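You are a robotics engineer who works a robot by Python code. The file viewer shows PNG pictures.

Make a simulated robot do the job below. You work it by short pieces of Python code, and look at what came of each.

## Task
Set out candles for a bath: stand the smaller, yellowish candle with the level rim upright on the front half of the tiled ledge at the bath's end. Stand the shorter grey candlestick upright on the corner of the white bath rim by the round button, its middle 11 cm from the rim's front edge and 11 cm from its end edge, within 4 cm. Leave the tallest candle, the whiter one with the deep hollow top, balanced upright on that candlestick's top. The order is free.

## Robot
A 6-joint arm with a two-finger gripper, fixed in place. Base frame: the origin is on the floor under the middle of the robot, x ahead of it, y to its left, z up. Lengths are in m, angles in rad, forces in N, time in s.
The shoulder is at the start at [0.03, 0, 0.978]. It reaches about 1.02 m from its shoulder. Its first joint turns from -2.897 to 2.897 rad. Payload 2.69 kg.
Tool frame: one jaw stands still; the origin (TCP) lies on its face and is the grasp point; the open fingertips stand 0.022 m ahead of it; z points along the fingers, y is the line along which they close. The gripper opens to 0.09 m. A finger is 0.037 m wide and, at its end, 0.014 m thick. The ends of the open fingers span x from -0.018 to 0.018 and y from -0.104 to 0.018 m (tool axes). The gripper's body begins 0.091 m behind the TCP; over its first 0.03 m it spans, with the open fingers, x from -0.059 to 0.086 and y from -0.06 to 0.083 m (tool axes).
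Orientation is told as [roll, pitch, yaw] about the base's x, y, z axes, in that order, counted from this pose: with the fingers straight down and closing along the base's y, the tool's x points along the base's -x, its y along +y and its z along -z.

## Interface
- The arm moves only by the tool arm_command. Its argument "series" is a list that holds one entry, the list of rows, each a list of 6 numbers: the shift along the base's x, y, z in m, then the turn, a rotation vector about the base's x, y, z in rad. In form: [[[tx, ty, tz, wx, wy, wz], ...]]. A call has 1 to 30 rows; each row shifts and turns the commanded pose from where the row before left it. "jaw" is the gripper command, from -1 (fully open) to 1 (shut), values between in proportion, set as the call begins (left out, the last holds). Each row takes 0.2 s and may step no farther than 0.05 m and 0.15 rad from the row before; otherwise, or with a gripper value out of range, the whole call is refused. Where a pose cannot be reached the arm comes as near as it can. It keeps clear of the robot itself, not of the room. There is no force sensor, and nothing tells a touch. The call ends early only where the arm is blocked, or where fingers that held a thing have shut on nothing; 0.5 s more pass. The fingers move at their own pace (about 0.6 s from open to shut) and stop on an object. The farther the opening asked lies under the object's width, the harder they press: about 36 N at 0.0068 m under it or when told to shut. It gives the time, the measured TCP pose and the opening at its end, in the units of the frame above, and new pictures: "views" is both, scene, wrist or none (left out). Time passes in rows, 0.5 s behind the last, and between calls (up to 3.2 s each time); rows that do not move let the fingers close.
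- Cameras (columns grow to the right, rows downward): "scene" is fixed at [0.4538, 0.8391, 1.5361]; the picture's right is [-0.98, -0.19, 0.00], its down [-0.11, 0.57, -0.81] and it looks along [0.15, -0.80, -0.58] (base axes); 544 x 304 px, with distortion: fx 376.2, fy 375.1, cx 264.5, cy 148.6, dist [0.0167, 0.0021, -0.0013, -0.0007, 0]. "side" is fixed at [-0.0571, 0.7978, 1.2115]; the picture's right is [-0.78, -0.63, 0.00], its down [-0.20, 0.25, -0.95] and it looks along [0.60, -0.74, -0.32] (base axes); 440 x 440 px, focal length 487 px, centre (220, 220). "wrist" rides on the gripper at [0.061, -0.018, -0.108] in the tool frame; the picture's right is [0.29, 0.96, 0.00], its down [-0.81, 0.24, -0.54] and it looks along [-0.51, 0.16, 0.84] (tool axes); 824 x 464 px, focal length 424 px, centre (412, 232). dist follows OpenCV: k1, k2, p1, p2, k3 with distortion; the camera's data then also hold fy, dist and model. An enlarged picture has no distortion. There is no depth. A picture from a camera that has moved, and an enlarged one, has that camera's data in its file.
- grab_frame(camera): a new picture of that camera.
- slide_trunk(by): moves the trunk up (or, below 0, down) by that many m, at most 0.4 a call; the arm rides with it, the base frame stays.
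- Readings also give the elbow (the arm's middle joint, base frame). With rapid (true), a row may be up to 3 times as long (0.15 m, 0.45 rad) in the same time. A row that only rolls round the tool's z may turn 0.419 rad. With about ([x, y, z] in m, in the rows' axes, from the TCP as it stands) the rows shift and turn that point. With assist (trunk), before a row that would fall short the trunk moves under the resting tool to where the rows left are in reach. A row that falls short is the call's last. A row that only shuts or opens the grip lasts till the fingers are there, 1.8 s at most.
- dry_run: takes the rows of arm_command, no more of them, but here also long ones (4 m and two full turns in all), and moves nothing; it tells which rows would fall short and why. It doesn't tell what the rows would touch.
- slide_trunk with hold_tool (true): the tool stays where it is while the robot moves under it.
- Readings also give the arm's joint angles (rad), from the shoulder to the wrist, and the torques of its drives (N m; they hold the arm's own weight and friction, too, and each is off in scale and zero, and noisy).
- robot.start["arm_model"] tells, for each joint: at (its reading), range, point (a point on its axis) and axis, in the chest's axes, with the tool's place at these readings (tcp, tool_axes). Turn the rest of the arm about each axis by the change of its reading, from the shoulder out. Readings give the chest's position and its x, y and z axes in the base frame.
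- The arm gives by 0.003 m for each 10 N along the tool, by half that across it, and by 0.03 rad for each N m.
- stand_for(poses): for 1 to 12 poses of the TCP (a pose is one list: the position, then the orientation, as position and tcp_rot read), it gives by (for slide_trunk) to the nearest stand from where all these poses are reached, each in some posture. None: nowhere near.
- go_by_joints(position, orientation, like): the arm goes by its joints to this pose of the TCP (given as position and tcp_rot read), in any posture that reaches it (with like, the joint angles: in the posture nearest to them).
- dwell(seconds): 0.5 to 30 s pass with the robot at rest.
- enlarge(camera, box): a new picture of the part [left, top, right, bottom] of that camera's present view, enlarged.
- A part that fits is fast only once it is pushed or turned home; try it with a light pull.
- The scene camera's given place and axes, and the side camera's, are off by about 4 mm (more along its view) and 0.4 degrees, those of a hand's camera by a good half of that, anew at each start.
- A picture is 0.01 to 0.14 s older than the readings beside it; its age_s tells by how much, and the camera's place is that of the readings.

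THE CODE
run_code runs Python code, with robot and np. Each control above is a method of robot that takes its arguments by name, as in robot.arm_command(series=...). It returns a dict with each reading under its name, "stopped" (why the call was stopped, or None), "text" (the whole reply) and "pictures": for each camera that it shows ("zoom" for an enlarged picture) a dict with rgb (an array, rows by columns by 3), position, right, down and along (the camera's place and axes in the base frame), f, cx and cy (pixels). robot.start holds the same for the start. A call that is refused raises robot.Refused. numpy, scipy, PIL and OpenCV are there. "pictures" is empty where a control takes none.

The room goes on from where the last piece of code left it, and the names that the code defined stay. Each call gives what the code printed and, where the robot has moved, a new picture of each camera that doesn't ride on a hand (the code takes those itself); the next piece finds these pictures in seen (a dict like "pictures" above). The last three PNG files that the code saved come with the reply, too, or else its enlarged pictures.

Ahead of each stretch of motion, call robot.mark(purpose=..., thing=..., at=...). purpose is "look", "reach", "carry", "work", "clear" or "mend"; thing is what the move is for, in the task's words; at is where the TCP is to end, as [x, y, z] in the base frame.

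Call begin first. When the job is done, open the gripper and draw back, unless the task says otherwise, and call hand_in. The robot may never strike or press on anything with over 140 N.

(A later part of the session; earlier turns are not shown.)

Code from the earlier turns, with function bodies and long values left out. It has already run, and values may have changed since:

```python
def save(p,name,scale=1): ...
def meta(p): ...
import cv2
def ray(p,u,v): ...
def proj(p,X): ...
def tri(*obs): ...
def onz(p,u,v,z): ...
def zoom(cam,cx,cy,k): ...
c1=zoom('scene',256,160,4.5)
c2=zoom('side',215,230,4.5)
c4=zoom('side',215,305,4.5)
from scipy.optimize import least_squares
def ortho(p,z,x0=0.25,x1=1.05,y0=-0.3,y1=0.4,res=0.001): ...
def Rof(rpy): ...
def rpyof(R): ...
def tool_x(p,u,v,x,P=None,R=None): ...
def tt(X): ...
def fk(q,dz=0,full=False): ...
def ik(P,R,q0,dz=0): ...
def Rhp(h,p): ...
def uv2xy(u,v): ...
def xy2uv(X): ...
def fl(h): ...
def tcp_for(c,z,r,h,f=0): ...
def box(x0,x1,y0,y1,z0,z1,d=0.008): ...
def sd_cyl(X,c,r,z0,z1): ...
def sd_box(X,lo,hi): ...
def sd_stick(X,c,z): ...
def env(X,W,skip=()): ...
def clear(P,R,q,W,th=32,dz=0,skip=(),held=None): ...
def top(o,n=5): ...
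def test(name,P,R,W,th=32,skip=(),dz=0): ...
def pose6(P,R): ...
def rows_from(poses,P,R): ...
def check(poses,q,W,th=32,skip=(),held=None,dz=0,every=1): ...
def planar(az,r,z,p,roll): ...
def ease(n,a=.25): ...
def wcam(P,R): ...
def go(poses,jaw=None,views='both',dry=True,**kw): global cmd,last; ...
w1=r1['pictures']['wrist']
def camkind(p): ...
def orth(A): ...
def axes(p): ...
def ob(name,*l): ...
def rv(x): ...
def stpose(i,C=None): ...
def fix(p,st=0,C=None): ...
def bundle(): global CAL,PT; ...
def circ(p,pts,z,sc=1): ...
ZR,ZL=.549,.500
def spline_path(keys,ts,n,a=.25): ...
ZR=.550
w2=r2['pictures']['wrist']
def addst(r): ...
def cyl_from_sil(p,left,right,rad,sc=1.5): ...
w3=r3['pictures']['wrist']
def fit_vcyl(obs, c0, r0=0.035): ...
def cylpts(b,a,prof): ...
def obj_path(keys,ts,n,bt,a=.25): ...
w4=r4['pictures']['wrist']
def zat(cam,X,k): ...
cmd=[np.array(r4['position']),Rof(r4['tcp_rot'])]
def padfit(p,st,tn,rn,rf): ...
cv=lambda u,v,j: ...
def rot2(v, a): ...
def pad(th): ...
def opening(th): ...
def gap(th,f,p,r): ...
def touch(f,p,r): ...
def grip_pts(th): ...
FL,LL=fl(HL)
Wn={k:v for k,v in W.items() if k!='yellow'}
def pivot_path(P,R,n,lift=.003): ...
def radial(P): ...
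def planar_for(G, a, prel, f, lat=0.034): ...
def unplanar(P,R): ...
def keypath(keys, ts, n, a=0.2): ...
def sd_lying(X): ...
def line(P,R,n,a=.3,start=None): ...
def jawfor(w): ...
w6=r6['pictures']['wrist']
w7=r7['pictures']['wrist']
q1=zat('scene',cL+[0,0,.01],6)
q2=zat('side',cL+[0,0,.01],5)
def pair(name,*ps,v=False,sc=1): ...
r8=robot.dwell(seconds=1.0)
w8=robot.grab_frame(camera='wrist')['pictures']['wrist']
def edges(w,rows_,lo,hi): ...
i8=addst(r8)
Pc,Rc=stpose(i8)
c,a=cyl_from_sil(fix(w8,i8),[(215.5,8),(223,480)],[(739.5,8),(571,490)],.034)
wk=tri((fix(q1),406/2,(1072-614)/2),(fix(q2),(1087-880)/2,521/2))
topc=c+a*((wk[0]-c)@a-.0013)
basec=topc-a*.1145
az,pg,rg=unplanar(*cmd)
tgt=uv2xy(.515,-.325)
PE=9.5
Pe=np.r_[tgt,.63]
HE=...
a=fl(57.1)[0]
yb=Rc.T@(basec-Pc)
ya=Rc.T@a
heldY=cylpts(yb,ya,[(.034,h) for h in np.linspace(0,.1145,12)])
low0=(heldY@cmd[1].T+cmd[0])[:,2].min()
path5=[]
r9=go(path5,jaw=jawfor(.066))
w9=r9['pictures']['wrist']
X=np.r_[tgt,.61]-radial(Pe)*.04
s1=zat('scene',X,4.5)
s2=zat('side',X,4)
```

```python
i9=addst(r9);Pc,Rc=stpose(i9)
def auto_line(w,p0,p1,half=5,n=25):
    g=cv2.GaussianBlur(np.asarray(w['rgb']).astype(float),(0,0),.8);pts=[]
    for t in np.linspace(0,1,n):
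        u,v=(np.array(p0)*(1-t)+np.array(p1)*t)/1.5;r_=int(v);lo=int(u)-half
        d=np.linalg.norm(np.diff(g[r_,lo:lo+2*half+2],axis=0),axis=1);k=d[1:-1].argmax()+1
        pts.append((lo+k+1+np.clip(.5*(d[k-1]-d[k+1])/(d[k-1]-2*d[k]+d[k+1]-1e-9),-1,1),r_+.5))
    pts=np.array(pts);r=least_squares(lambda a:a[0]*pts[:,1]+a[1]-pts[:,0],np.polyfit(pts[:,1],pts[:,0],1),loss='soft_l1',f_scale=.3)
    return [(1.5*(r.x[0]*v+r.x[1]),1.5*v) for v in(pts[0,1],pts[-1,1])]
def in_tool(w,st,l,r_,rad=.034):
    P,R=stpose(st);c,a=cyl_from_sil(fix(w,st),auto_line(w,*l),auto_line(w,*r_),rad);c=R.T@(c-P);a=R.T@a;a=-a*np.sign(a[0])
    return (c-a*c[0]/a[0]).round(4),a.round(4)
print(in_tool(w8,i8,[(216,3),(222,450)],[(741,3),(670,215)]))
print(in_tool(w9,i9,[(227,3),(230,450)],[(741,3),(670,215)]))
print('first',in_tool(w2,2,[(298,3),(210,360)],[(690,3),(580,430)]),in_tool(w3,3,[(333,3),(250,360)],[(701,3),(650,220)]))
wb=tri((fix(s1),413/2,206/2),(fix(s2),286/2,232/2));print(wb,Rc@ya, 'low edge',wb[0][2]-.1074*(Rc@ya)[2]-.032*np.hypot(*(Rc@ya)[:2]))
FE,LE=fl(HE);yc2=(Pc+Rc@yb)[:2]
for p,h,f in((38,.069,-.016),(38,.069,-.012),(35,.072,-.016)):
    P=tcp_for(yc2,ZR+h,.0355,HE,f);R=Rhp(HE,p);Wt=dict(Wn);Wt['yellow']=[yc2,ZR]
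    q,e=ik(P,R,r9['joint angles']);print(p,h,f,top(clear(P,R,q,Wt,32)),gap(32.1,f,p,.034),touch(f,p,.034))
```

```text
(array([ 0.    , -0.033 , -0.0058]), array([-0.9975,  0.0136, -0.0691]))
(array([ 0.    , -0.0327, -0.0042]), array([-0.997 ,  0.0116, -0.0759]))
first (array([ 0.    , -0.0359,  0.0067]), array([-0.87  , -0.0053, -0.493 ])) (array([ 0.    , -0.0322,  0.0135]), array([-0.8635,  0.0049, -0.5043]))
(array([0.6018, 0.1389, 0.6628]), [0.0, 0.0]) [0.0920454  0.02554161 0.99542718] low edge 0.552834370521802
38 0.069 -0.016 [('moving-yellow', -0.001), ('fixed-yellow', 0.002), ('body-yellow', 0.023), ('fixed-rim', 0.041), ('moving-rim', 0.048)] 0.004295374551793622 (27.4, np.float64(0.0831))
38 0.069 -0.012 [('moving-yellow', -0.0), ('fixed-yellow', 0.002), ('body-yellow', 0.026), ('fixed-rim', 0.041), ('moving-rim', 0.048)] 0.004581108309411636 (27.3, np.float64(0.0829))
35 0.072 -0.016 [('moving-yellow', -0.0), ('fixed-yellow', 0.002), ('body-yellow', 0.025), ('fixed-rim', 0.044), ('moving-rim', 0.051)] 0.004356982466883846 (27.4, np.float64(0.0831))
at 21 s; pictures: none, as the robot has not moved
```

```python
for x in(-.0134,-.017):
    print(x,[tool_x(fix(w2,2),u/1.5,v/1.5,x,*stpose(2))[1:].tolist() for u,v in((72,409),(65,450),(54,490),(58,540))])
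robot.mark(purpose='mend',thing='smaller yellowish candle',at=[float(x) for x in cmd[0]-[0,0,.003]])
Rl=Rhp(HE,8.5)
r10=go(line(cmd[0]-[0,0,.003],Rl,2),views='none')
r11=go([(cmd[0],cmd[1]),(cmd[0]+LE*.002,cmd[1]),(cmd[0]+LE*.003,cmd[1])],jaw=-1)
w11=r11['pictures']['wrist'];save(w11,'w.png',1.5)
s1=zat('scene',X,4.5);s2=zat('side',X,4)
save(s1,'a1.png',2);save(s2,'a2.png',2)
```

```text
-0.0134 [[-0.0769, -0.0347], [-0.0728, -0.042], [-0.0698, -0.0485], [-0.0647, -0.0552]]
-0.017 [[-0.0797, -0.0312], [-0.0754, -0.039], [-0.0722, -0.0458], [-0.0669, -0.0528]]
t: 21.3
position: [0.5976, 0.1706, 0.6326]
tcp_rot: [-0.036, -1.42, 0.331]
grip_width: 0.0695
joint angles: [-0.29, 1.314, 0.0, 2.059, -0.003, -1.655, -0.007]
joint torques: [0.32, -28.58, -0.22, -1.72, 0.27, -1.78, -0.04]
elbow: [0.4197, 0.1139, 1.0411]
joints allow a turn about the tool's z of: [2.967, -2.967]
trunk travel left (down, up): [-0.047, 0.493]
chest position: [0.0033, 0.0013, 0.9783]
chest axes: [[1.0, 0.0, -0.0033], [0.0, 1.0, -0.0009], [0.0033, 0.0009, 1.0]]
stopped None err [-0.0001 -0.0002  0.0014] [-0.0059  0.0007  0.0027]
t: 22.6
position: [0.5984, 0.1734, 0.6303]
tcp_rot: [0.017, -1.419, 0.278]
grip_width: 0.0896
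joint angles: [-0.297, 1.314, 0.0, 2.058, 0.002, -1.653, 0.003]
joint torques: [0.42, -28.21, -0.31, -0.91, 0.27, -1.74, 0.01]
elbow: [0.4157, 0.1161, 1.0451]
joints allow a turn about the tool's z of: [2.967, -2.967]
trunk travel left (down, up): [-0.047, 0.493]
chest position: [0.0033, 0.0013, 0.9782]
chest axes: [[1.0, 0.0, -0.0033], [0.0, 1.0, -0.001], [0.0033, 0.001, 1.0]]
stopped None err [ 0.0016 -0.0003 -0.0009] [0.0015 0.004  0.0021]
at 23 s; pictures: scene, side, w.png, a1.png, a2.png
```

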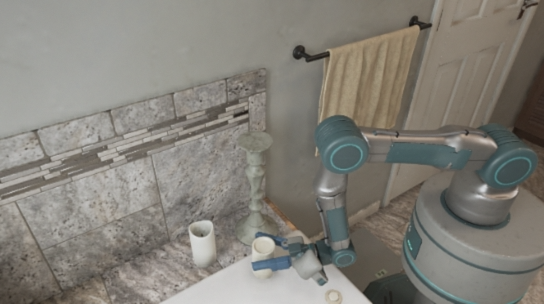

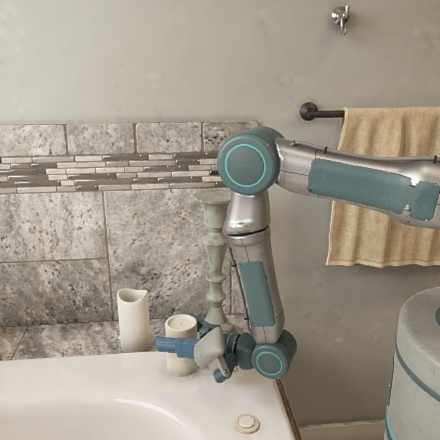

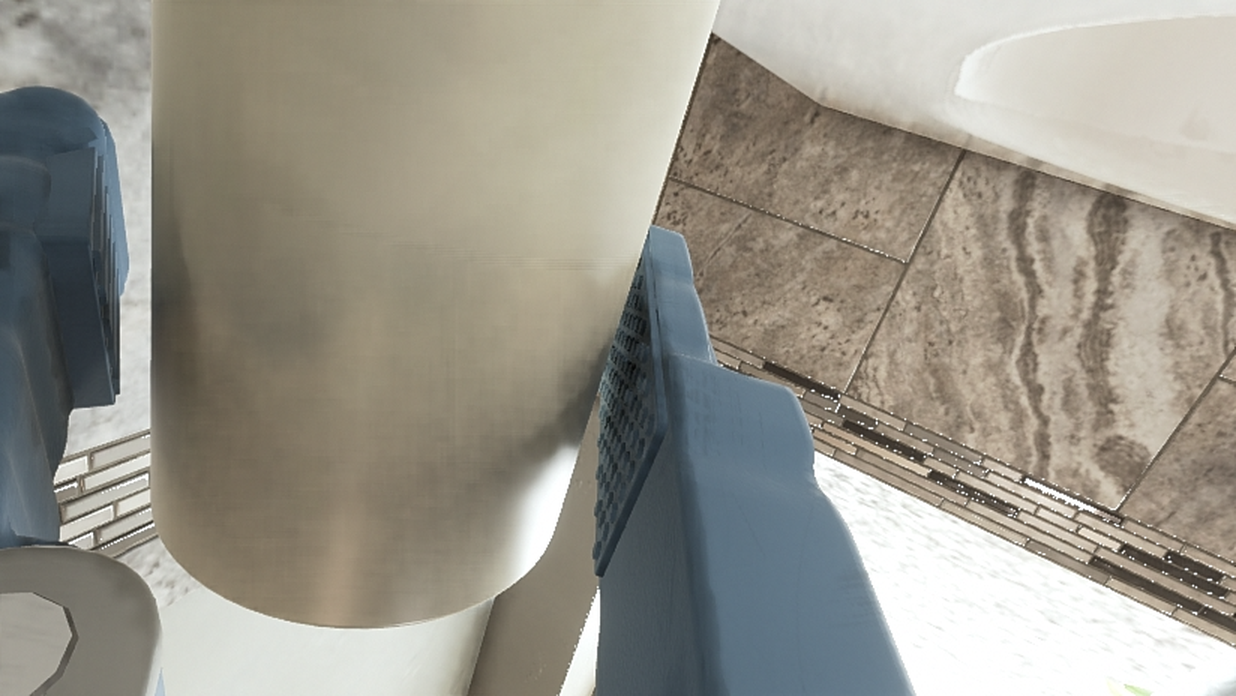

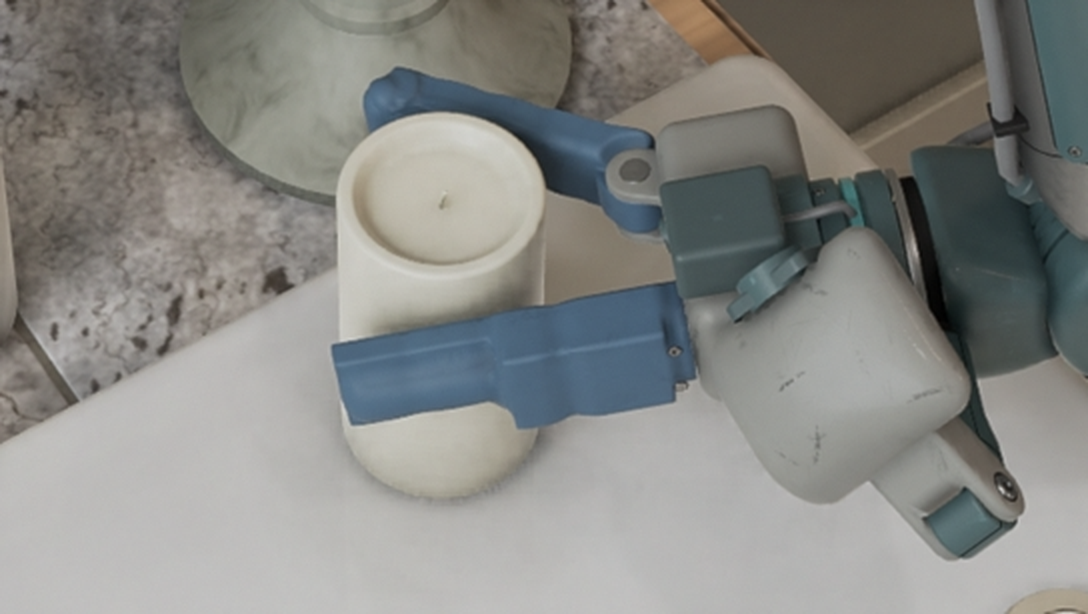

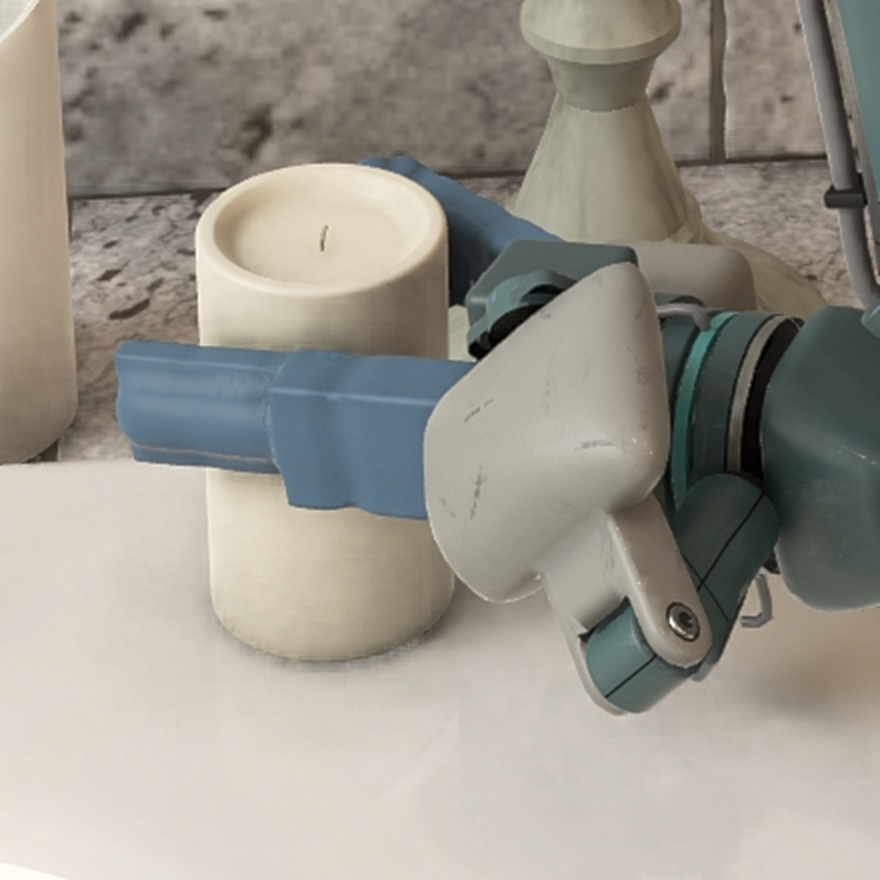

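```python
i11=addst(r11);Pc,Rc=stpose(i11)
ct,at=in_tool(w11,i11,[(152,3),(152,490)],[(720,3),(555,520)]);cw=Pc+Rc@ct;print(ct,Rc@at,cw,(cw-Pc)@FE,(cw-Pc)@LE)
print(tri((fix(s1),442/2,208/2),(fix(s2),323/2,251/2)))
rel=cw-Pc;yc3=(cmd[0]+rel)[:2]
PD=37
Pd=tcp_for(yc3,ZR+.071,.0352,HE,-.013);Rd=Rhp(HE,PD);print(Pd-cmd[0])
robot.mark(purpose='mend',thing='smaller yellowish candle',at=[float(x) for x in Pd])
r12=go(line(Pd,Rd,6,.25));w12=r12['pictures']['wrist']
r13=go([(Pd-LE*.002,Rd)]*2,jaw=jawfor(.074));w13=r13['pictures']['wrist']
pair('w.png',w12,w13,v=True,sc=1.5)
t1=zat('scene',X,4.5);t2=zat('side',X,4)
save(t1,'a1.png',2);save(t2,'a2.png',2)
```

```text
[ 0.     -0.0371 -0.0153] [-0.00403191 -0.00140235  0.99994277] [0.59470956 0.13350061 0.63251787] -0.015046942612720406 -0.03713718555178499
(array([0.5933, 0.1337, 0.6577]), [0.0001, 0.0001])
[-0.00140087 -0.00244545 -0.01017203]
t: 24.3
position: [0.596, 0.1712, 0.6225]
tcp_rot: [0.003, -0.923, 0.291]
grip_width: 0.0896
joint angles: [-0.293, 1.058, 0.0, 2.121, 0.0, -0.965, 0.002]
joint torques: [0.41, -26.91, -0.32, -2.69, 0.12, -1.52, 0.01]
elbow: [0.3878, 0.1063, 1.1433]
joints allow a turn about the tool's z of: [2.967, -2.967]
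trunk travel left (down, up): [-0.047, 0.493]
chest position: [0.0033, 0.0012, 0.9782]
chest axes: [[1.0, 0.0, -0.0033], [0.0, 1.0, -0.0009], [0.0033, 0.0009, 1.0]]
stopped None err [ 0.0006 -0.      0.0015] [0.0011 0.0025 0.0007]
t: 24.8
position: [0.5976, 0.1689, 0.6224]
tcp_rot: [0.004, -0.921, 0.289]
grip_width: 0.0771
joint angles: [-0.288, 1.058, 0.0, 2.119, -0.007, -0.96, 0.003]
joint torques: [0.83, -26.28, -0.31, -2.83, 0.29, -1.4, 0.0]
elbow: [0.3874, 0.1037, 1.1421]
joints allow a turn about the tool's z of: [2.967, -2.967]
trunk travel left (down, up): [-0.047, 0.493]
chest position: [0.0024, 0.0002, 0.9775]
chest axes: [[1.0, 0.0, -0.003], [0.0, 1.0, -0.0007], [0.003, 0.0007, 1.0]]
stopped None err [ 0.0016 -0.0004  0.0014] [ 0.0012  0.0045 -0.0005]
at 25 s; pictures: scene, side, w.png, a1.png, a2.png
```

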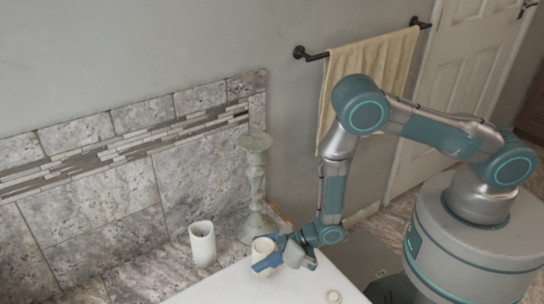

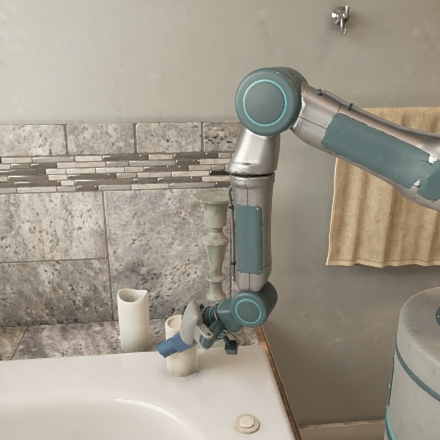

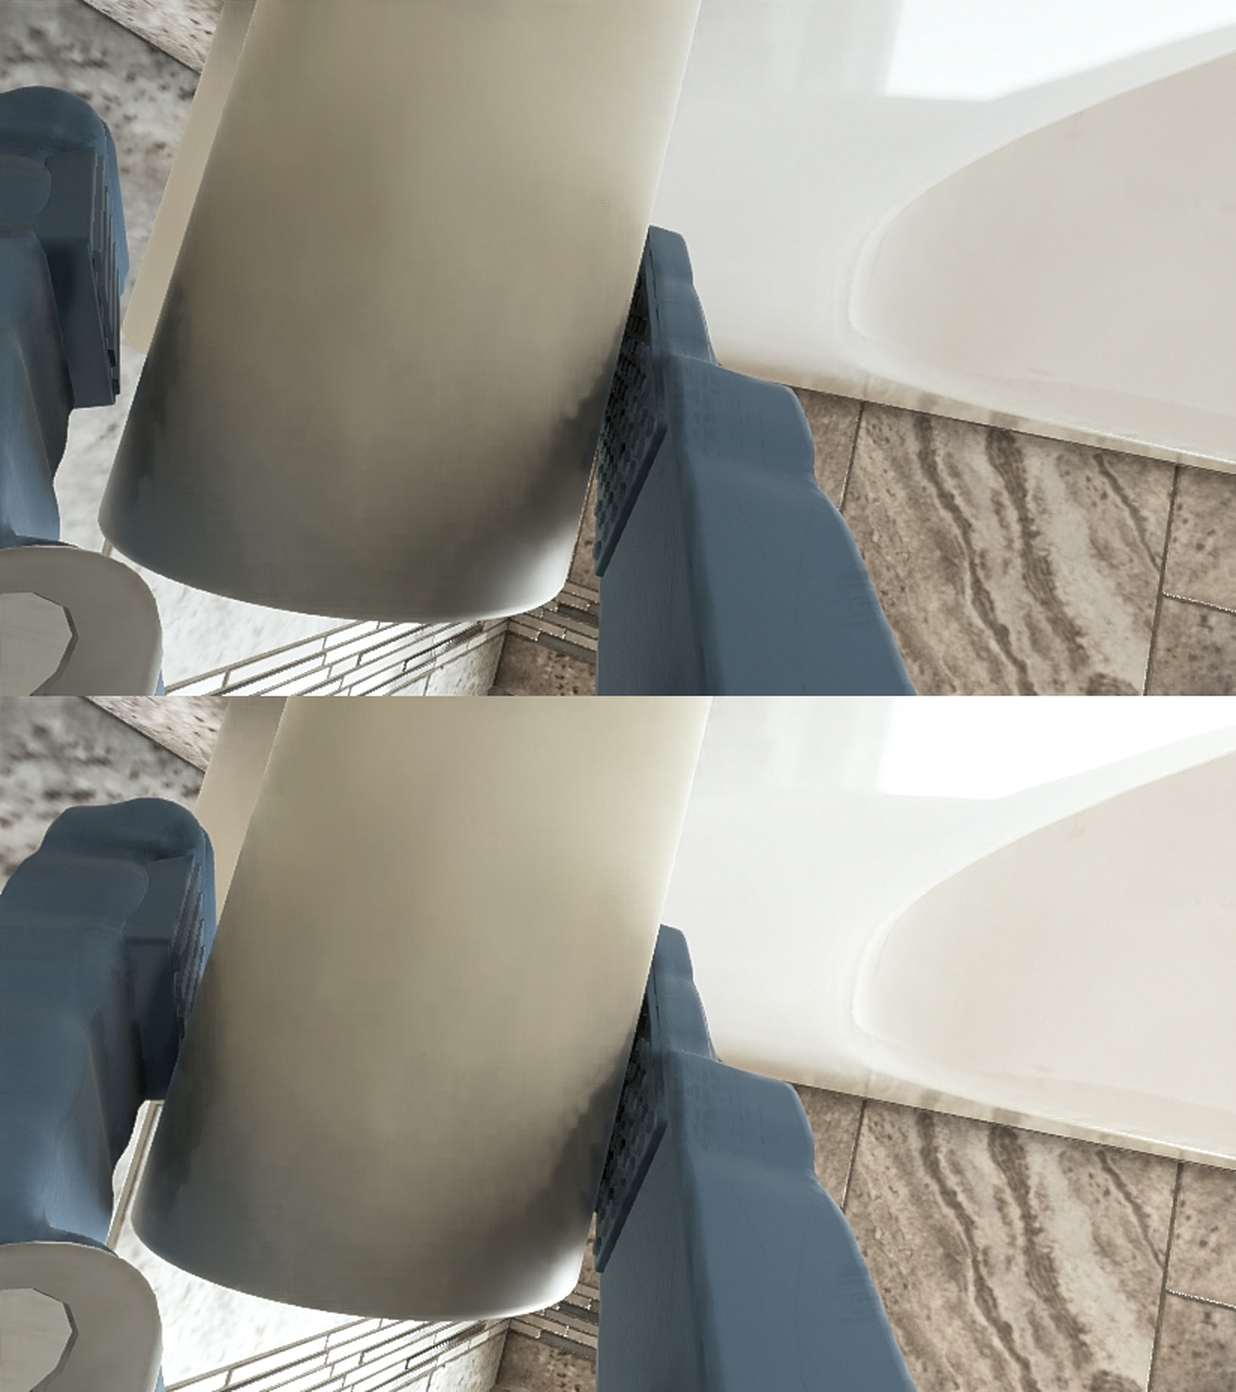

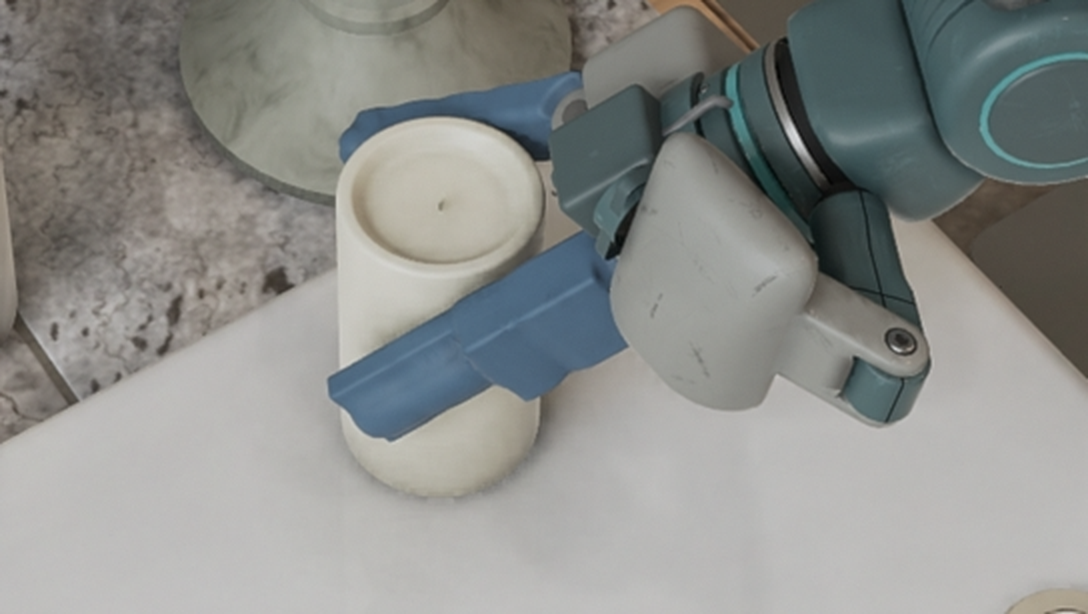

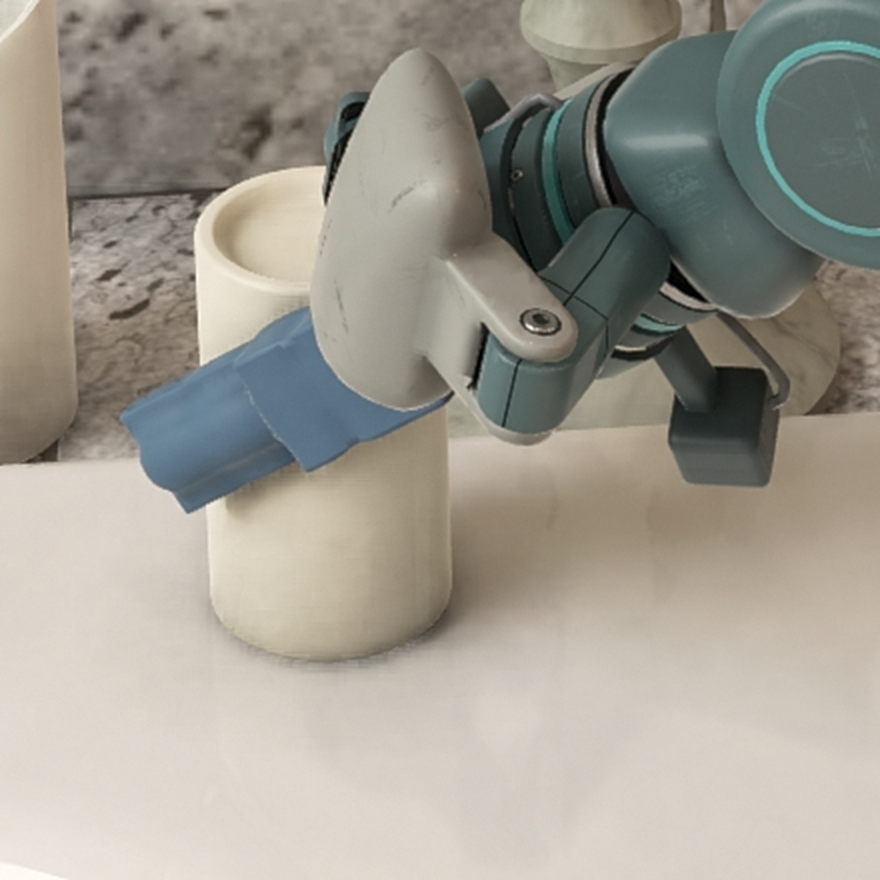

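```python
i12=addst(r12);i13=addst(r13)
print(in_tool(w12,i12,[(254,3),(105,490)],[(700,3),(572,550)]))
ct,at=in_tool(w13,i13,[(293,3),(138,490)],[(711,3),(583,550)]);print(ct,at)
Pc,Rc=stpose(i13);yb=ct+at*((ZR-(Pc+Rc@ct)[2])/(Rc@at)[2]);ya=at;print(yb,Rc@at)
heldY=cylpts(yb,ya,[(.034,h) for h in np.linspace(0,.1145,12)])
b0=cmd[0]+cmd[1]@yb;u0,v0=xy2uv(b0);print(u0,v0,b0)
pth=obj_path([[u0,v0,b0[2],HE,PD],[u0+.006,v0,b0[2]+.008,HE,PD],[u0+.05,v0-.008,b0[2]+.012,HE-5,PD]],[0,.3,1],6,yb,.3)
UY,VY,HP=.742,-.466,-14
robot.mark(purpose='carry',thing='smaller yellowish candle',at=[float(x) for x in np.r_[uv2xy(UY,VY),ZL]-Rhp(HP,PD)@yb])
r14=go(pth);w14=r14['pictures']['wrist'];i14=addst(r14)
print(in_tool(w14,i14,[(293,3),(138,490)],[(711,3),(583,550)]))
pair('w.png',w13,w14,v=True,sc=1.5)
b0=cmd[0]+cmd[1]@yb;u0,v0=xy2uv(b0)
path6=obj_path([[u0,v0,b0[2],HE-5,PD],[.68,-.36,b0[2]+.002,-4,PD],[.733,-.415,b0[2]+.002,-12,PD],[UY,VY+.002,ZR+.004,HP,PD],[UY,VY,ZL+.012,HP,PD]],[0,.38,.62,.8,1],14,yb,.2)
check(path6,r14['joint angles'],Wn,24.5,held=heldY)
```

```text
(array([ 0.    , -0.0352, -0.0158]), array([-0.7968,  0.0025, -0.6042]))
[ 0.     -0.0326 -0.0122] [-0.7913  0.0021 -0.6114]
[ 0.06307145 -0.03276738  0.03653232] [-0.00761583 -0.00262493  0.99995258]
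0.5178879283219114 -0.32642263246959874 [0.59701772 0.13538641 0.5486432 ]
t: 26.5
position: [0.6415, 0.1994, 0.633]
tcp_rot: [0.007, -0.927, 0.199]
grip_width: 0.0764
joint angles: [-0.36, 1.047, 0.0, 1.986, 0.162, -0.824, -0.016]
joint torques: [0.7, -31.23, -0.22, -4.95, 0.06, -2.3, -0.08]
elbow: [0.3801, 0.1328, 1.1463]
joints allow a turn about the tool's z of: [2.967, -2.967]
trunk travel left (down, up): [-0.047, 0.493]
chest position: [0.0035, 0.0002, 0.9772]
chest axes: [[1.0, 0.0, -0.0037], [0.0, 1.0, -0.0011], [0.0037, 0.0011, 1.0]]
stopped None err [0.0016 0.0004 0.    ] [ 0.0045 -0.0011 -0.0009]
(array([-0.    , -0.0325, -0.0116]), array([-0.7951,  0.0016, -0.6065]))
0 [0.646 0.204 0.633] [-0.37  1.06  1.95  0.21 -0.79 -0.03] 0.0 [('held-rim', 0.01), ('fixed-rim', 0.055), ('moving-rim', 0.059)]
1 [0.661 0.216 0.634] [-0.4   1.07  1.89  0.3  -0.75 -0.07] 0.0 [('held-rim', 0.011), ('fixed-rim', 0.056), ('moving-rim', 0.059)]
2 [0.683 0.23  0.634] [-0.43  1.09  1.79  0.44 -0.69 -0.14] 0.0 [('held-rim', 0.011), ('fixed-rim', 0.056), ('moving-rim', 0.06)]
3 [0.708 0.243 0.635] [-0.45  1.12  1.68  0.6  -0.63 -0.24] 0.0 [('held-rim', 0.012), ('moving-white', 0.055), ('fixed-rim', 0.057)]
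4 [0.732 0.253 0.635] [-0.47  1.16  1.57  0.77 -0.59 -0.36] 0.0 [('held-rim', 0.012), ('moving-white', 0.048), ('fixed-rim', 0.057)]
5 [0.757 0.261 0.635] [-0.48  1.2   1.44  0.96 -0.55 -0.51] 0.0 [('held-rim', 0.012), ('moving-white', 0.044), ('fixed-rim', 0.057)]
6 [0.788 0.263 0.635] [-0.47  1.26  1.29  1.17 -0.53 -0.7 ] 0.0 [('held-rim', 0.012), ('moving-white', 0.039), ('fixed-rim', 0.057)]
7 [0.818 0.259 0.635] [-0.46  1.32  1.14  1.36 -0.52 -0.89] 0.0 [('held-rim', 0.012), ('moving-white', 0.034), ('fixed-rim', 0.057)]
8 [0.842 0.246 0.634] [-0.43  1.36  1.02  1.47 -0.51 -1.02] 0.0 [('held-rim', 0.011), ('moving-white', 0.026), ('held-white', 0.055)]
9 [0.865 0.23  0.629] [-0.4   1.42  0.91  1.57 -0.5  -1.15] 0.0 [('held-rim', 0.014), ('moving-white', 0.018), ('held-white', 0.047)]
10 [0.87  0.226 0.621] [-0.39  1.45  0.86  1.59 -0.5  -1.18] 0.0 [('moving-white', 0.017), ('held-rim', 0.019), ('held-white', 0.045)]
11 [0.87  0.225 0.605] [-0.39  1.49  0.82  1.59 -0.49 -1.18] 0.0 [('moving-white', 0.017), ('held-rim', 0.02), ('held-ledge', 0.032)]
12 [0.871 0.225 0.591] [-0.39  1.53  0.78  1.6  -0.49 -1.19] 0.0 [('moving-white', 0.017), ('held-ledge', 0.018), ('held-rim', 0.02)]
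13 [0.871 0.225 0.584] [-0.39  1.54  0.76  1.6  -0.49 -1.19] 0.0 [('held-ledge', 0.012), ('moving-white', 0.017), ('held-rim', 0.02)]
at 26 s; pictures: scene, side, w.png
```

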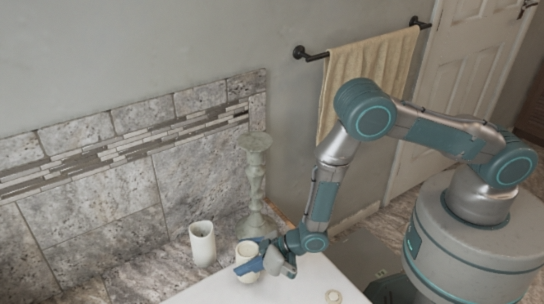

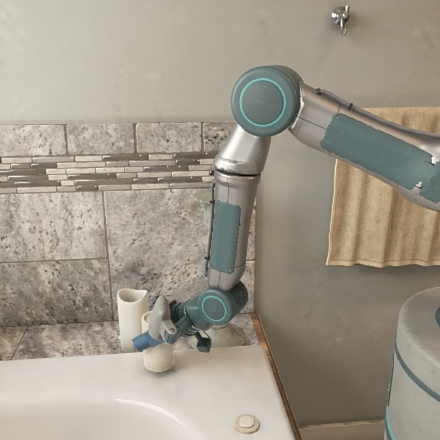

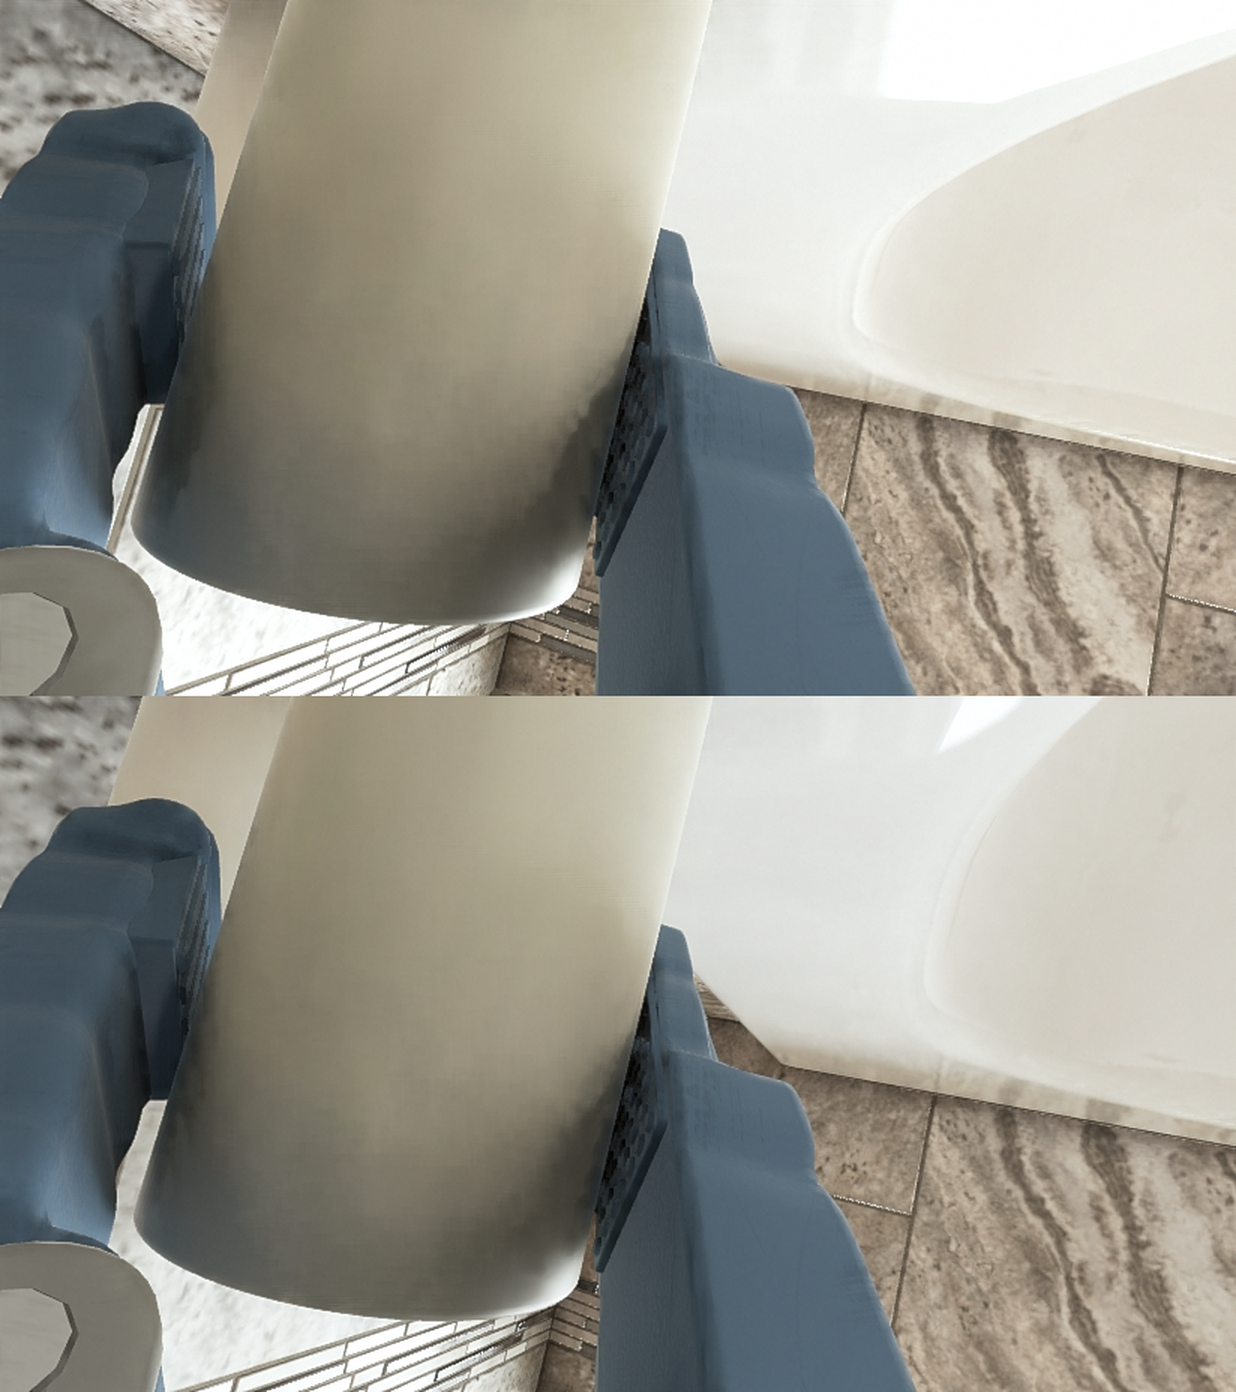

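```python
UY=.740
path6=obj_path([[u0,v0,b0[2],HE-5,PD],[.68,-.36,b0[2]+.005,-4,PD],[.731,-.415,b0[2]+.005,-12,PD],[UY,VY+.002,ZR+.004,HP,PD],[UY,VY,ZL+.010,HP,PD]],[0,.38,.62,.8,1],13,yb,.2)
r15=go(path6);w15=r15['pictures']['wrist'];i15=addst(r15)
print(in_tool(w15,i15,[(293,3),(140,490)],[(711,3),(583,550)]))
pair('w.png',w14,w15,v=True,sc=1.5)
X=np.r_[uv2xy(UY-.03,VY),.57]
l1=zat('scene',X,4.5);l2=zat('side',X,3.5)
save(l1,'a1.png',2);save(l2,'a2.png',2)
```

```text
t: 30.1
position: [0.8709, 0.2238, 0.5823]
tcp_rot: [0.0, -0.923, -0.244]
grip_width: 0.0764
joint angles: [-0.391, 1.518, 0.0, 0.815, 1.548, -0.496, -1.127]
joint torques: [0.63, -40.56, -0.26, -11.15, -0.76, -1.06, -0.11]
elbow: [0.4052, 0.1552, 0.9599]
joints allow a turn about the tool's z of: [4.014, -1.745]
trunk travel left (down, up): [-0.047, 0.493]
chest position: [0.0044, 0.0011, 0.9784]
chest axes: [[1.0, 0.0, -0.0046], [0.0, 1.0, -0.0016], [0.0046, 0.0016, 1.0]]
stopped None err [ 0.0017  0.0004 -0.0001] [0.0005 0.002  0.0003]
(array([ 0.    , -0.0325, -0.0115]), array([-0.7978,  0.0032, -0.6029]))
at 30 s; pictures: scene, side, w.png, a1.png, a2.png
```

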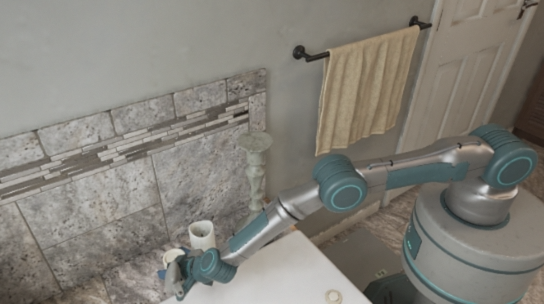

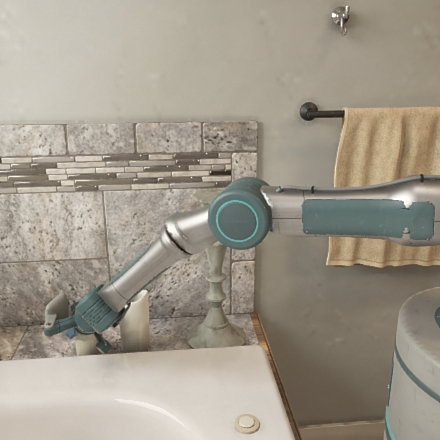

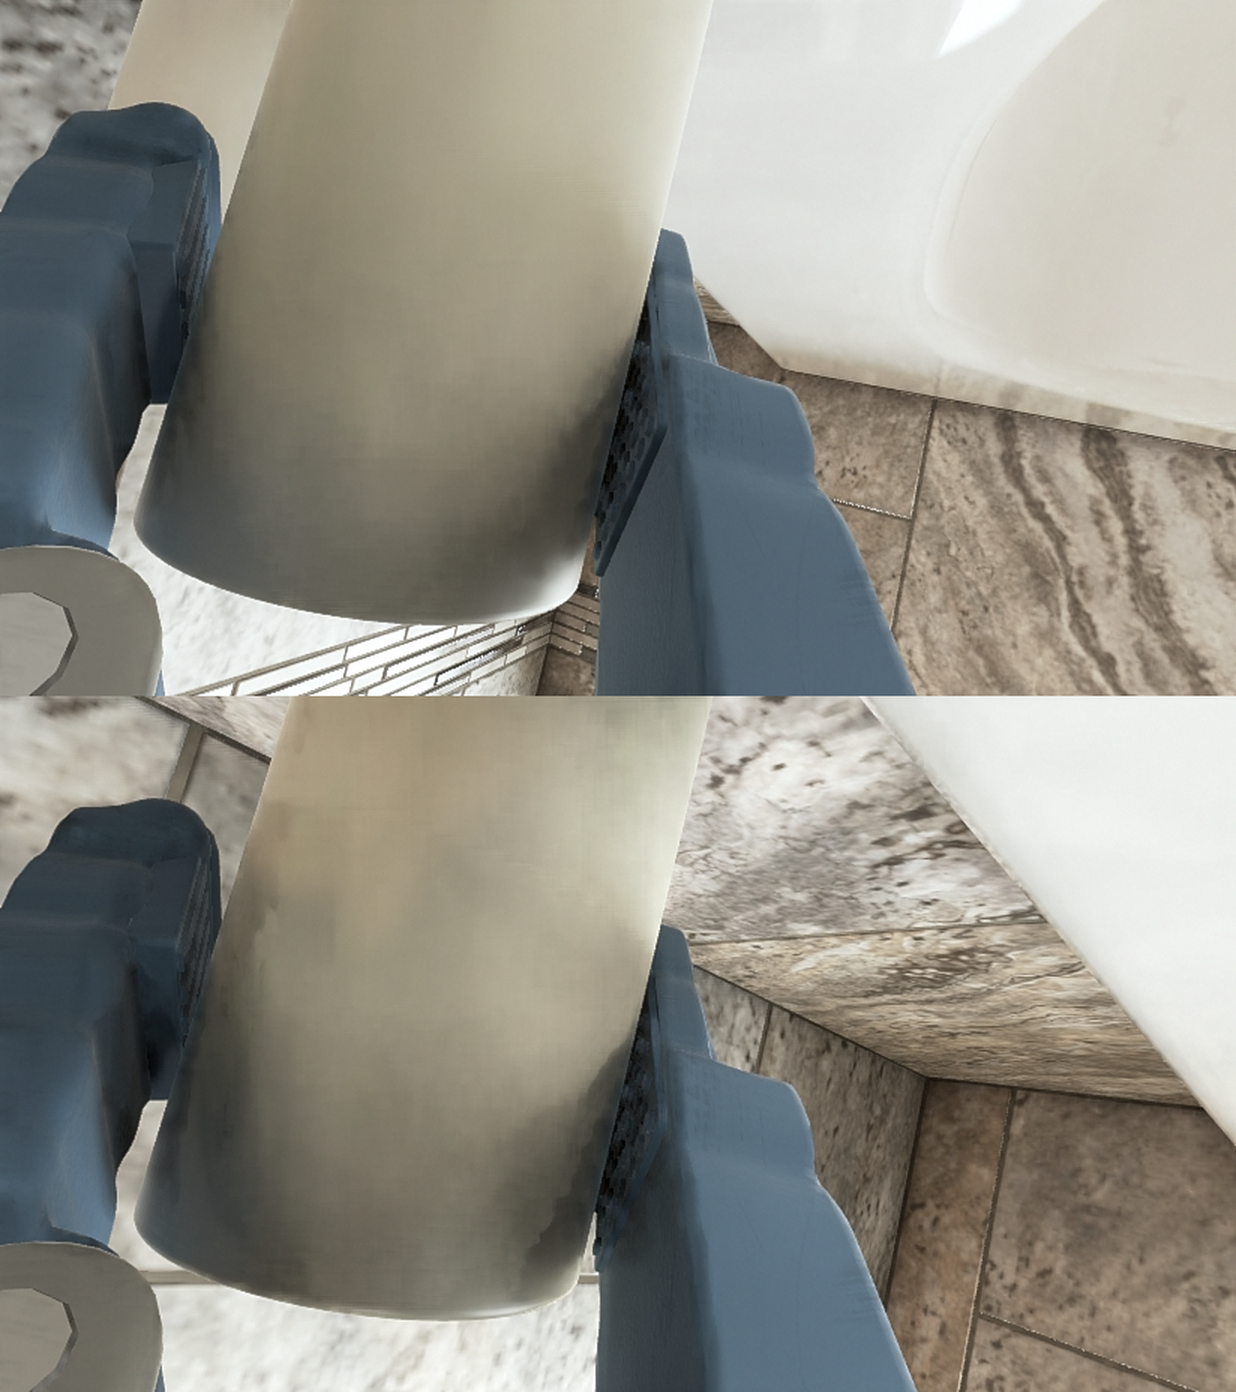

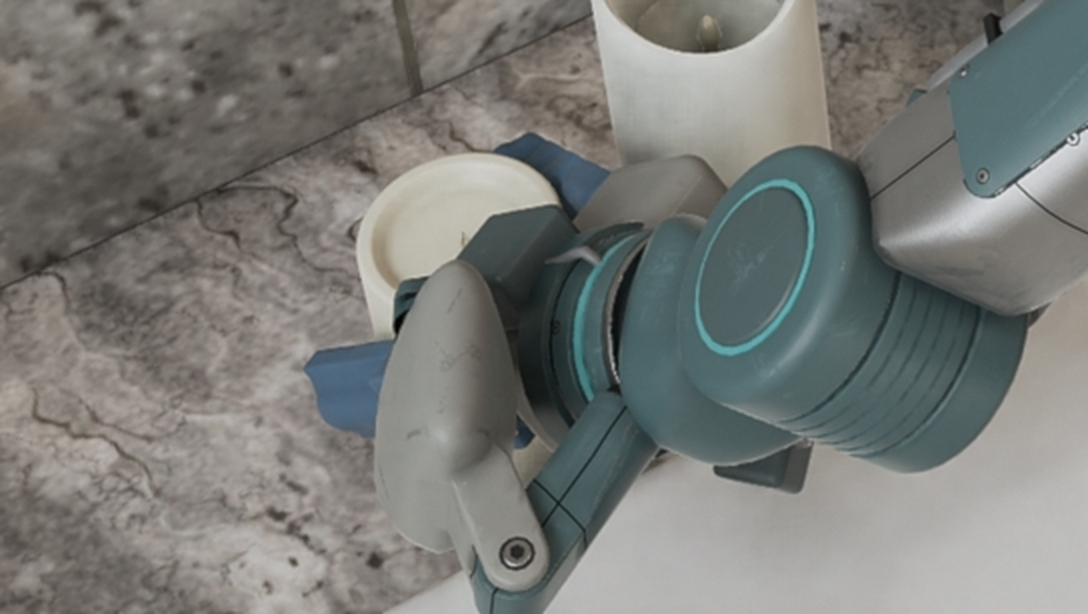

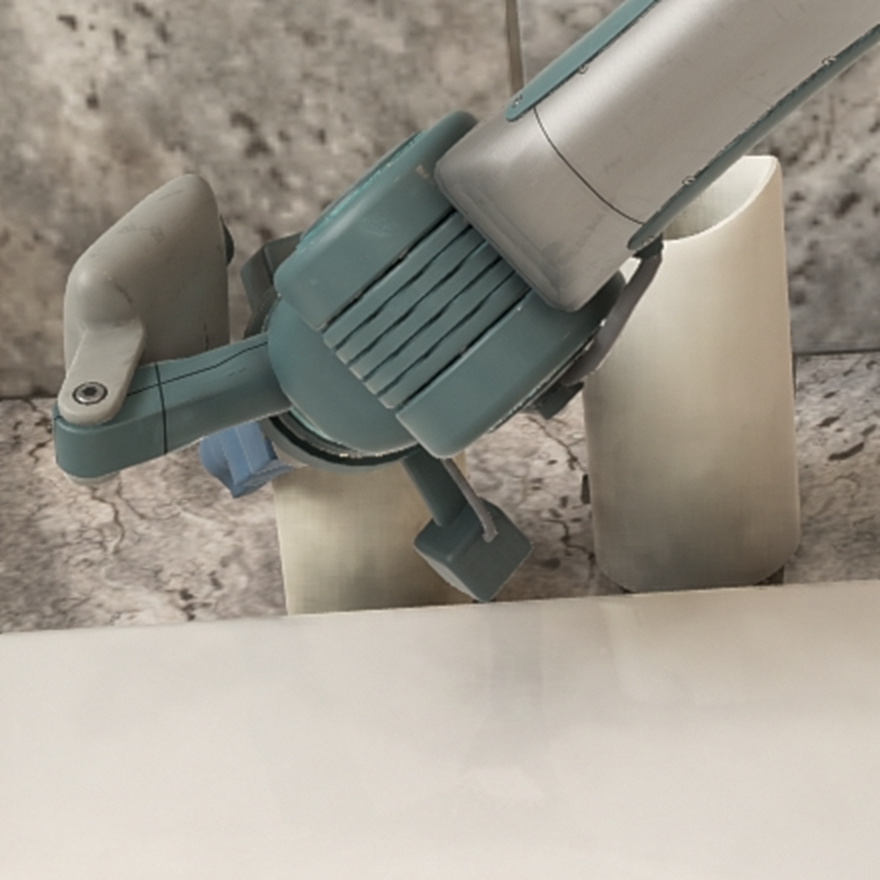

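```python
print('back corner',xy2uv(onz(fix(w15,i15),926/1.5,382/1.5,ZL)),xy2uv(onz(fix(w4,4),795/1.5,243/1.5,ZL)),'grout foot',onz(fix(w15,i15),197/1.5,27/1.5,ZL),PT['L_grout'])
Pc,Rc=stpose(i15);print('candle bottom',Pc+Rc@yb,xy2uv(Pc+Rc@yb))
so=[(fix(c1),u/2,v/2) for u,v in((461,270),(463,305),(622,270),(621,305))]+[(fix(c2),u/2,v/2) for u,v in((346,300),(349,390),(555,300),(554,390))]+[(fix(w1,1),u/1.5,v/1.5) for u,v in((134,540),(130,556))]
sf=fit_vcyl(so,[.658,-.063],.027);print('cup',sf);sc_=sf[0][:2]
def prof(p,u,v,c):
    o,d=ray(p,u,v);t=((c-o[:2])@d[:2])/(d[:2]@d[:2]);X=o+d*t;return round(float(X[2]),4),round(float(np.linalg.norm(X[:2]-c)),4)
print([prof(fix(c2),u/2,v/2,sc_) for u,v in((247,129),(248,150),(322,200),(338,240),(345,285),(349,395),(390,452),(331,537),(333,555),(398,795))])
print([prof(fix(c4),u/2,v/2,sc_) for u,v in((361,190),(364,360),(188,745))])
Pp=cmd[0]-[0,0,.0105];FP,LP=fl(HP)
for dz_,dl,db in((0,.0025,0),(.02,.003,.002),(.05,.012,.015),(.08,.02,.04),(.11,.025,.07)):
    P=Pp+LP*dl-FP*db+[0,0,dz_];Wt=dict(Wn);Wt['yellow']=[(Pp+cmd[1]@yb)[:2],ZL];q,e=ik(P,cmd[1],r15['joint angles'])
    print(dz_,top(clear(P,cmd[1],q,Wt,31)))
```

```text
back corner [ 1.30442165 -0.63279478] [ 1.30479981 -0.63309909] grout foot [0.94413486 0.04947232 0.5       ] [0.94434677 0.04828699 0.49985826]
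candle bottom [0.8543205  0.19416004 0.50996112] [ 0.7413877  -0.46680394]
cup (array([ 0.6597, -0.0643,  0.0276]), array([ 0.0001, -0.0002, -0.    , -0.0003,  0.0003, -0.0002,  0.0002,
        0.    , -0.0004,  0.0005]))
[(0.8956, 0.0532), (0.8899, 0.0531), (0.8756, 0.0339), (0.8645, 0.0298), (0.8519, 0.0281), (0.8209, 0.0274), (0.8044, 0.0166), (0.7803, 0.0328), (0.775, 0.0323), (0.7034, 0.0153)]
[(0.6807, 0.0258), (0.6279, 0.0256), (0.5065, 0.0781)]
0 [('moving-yellow', -0.0), ('fixed-yellow', 0.001), ('moving-white', 0.007), ('cam-rim', 0.019), ('cam2-rim', 0.02)]
0.02 [('moving-yellow', 0.001), ('fixed-yellow', 0.002), ('moving-white', 0.007), ('fixed-rim', 0.035), ('cam-rim', 0.039)]
0.05 [('moving-yellow', 0.006), ('fixed-yellow', 0.011), ('moving-white', 0.014), ('fixed-rim', 0.049), ('cam-rim', 0.069)]
0.08 [('moving-white', 0.023), ('moving-yellow', 0.024), ('fixed-yellow', 0.026), ('fixed-rim', 0.074), ('moving-rim', 0.091)]
0.11 [('moving-white', 0.042), ('fixed-yellow', 0.059), ('moving-yellow', 0.06), ('fixed-rim', 0.104), ('moving-rim', 0.111)]
at 30 s; pictures: none, as the robot has not moved
```

```python
robot.mark(purpose='carry',thing='smaller yellowish candle',at=[float(x) for x in Pp])
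r16=go(line(Pp,cmd[1],3),views='none')
Wn['stick']=[sc_.copy(),ZL];W=dict(Wn);W['yellow']=[(Pp+cmd[1]@yb)[:2]+[.001,0],ZL]
up=[(Pp,cmd[1]),(Pp+LP*.001,cmd[1]),(Pp+LP*.003,cmd[1])]
robot.mark(purpose='clear',thing='smaller yellowish candle',at=[float(x) for x in up[-1][0]])
r17=go(up,jaw=jawfor(.089));w17=r17['pictures']['wrist'];i17=addst(r17)
save(w17,'w.png',1.5)
l1=zat('scene',X,4.5);save(l1,'a1.png',2)
```

```text
t: 30.9
position: [0.8682, 0.223, 0.5719]
tcp_rot: [-0.002, -0.925, -0.244]
grip_width: 0.0764
joint angles: [-0.391, 1.543, 0.0, 0.791, 1.546, -0.496, -1.124]
joint torques: [0.58, -41.71, -0.26, -10.96, -0.78, -1.0, -0.1]
elbow: [0.4067, 0.1559, 0.9517]
joints allow a turn about the tool's z of: [4.014, -1.745]
trunk travel left (down, up): [-0.047, 0.493]
chest position: [0.0045, 0.0012, 0.9784]
chest axes: [[1.0, 0.0, -0.0047], [0.0, 1.0, -0.0016], [0.0047, 0.0016, 1.0]]
stopped None err [-0.001  -0.0004  0.    ] [-0.0012  0.0003 -0.0013]
t: 32.2
position: [0.8695, 0.2253, 0.5717]
tcp_rot: [-0.005, -0.922, -0.243]
grip_width: 0.0883
joint angles: [-0.394, 1.552, 0.0, 0.77, 1.576, -0.499, -1.155]
joint torques: [0.29, -38.0, -0.02, -9.45, -0.48, -0.74, 0.04]
elbow: [0.4053, 0.1549, 0.9467]
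joints allow a turn about the tool's z of: [4.189, -1.745]
trunk travel left (down, up): [-0.047, 0.493]
chest position: [0.004, 0.0011, 0.9784]
chest axes: [[1.0, -0.0001, -0.0042], [0.0001, 1.0, -0.0015], [0.0042, 0.0015, 1.0]]
stopped None err [-0.0004 -0.001  -0.0002] [-0.0022  0.0037 -0.0026]
at 32 s; pictures: scene, side, w.png, a1.png
```

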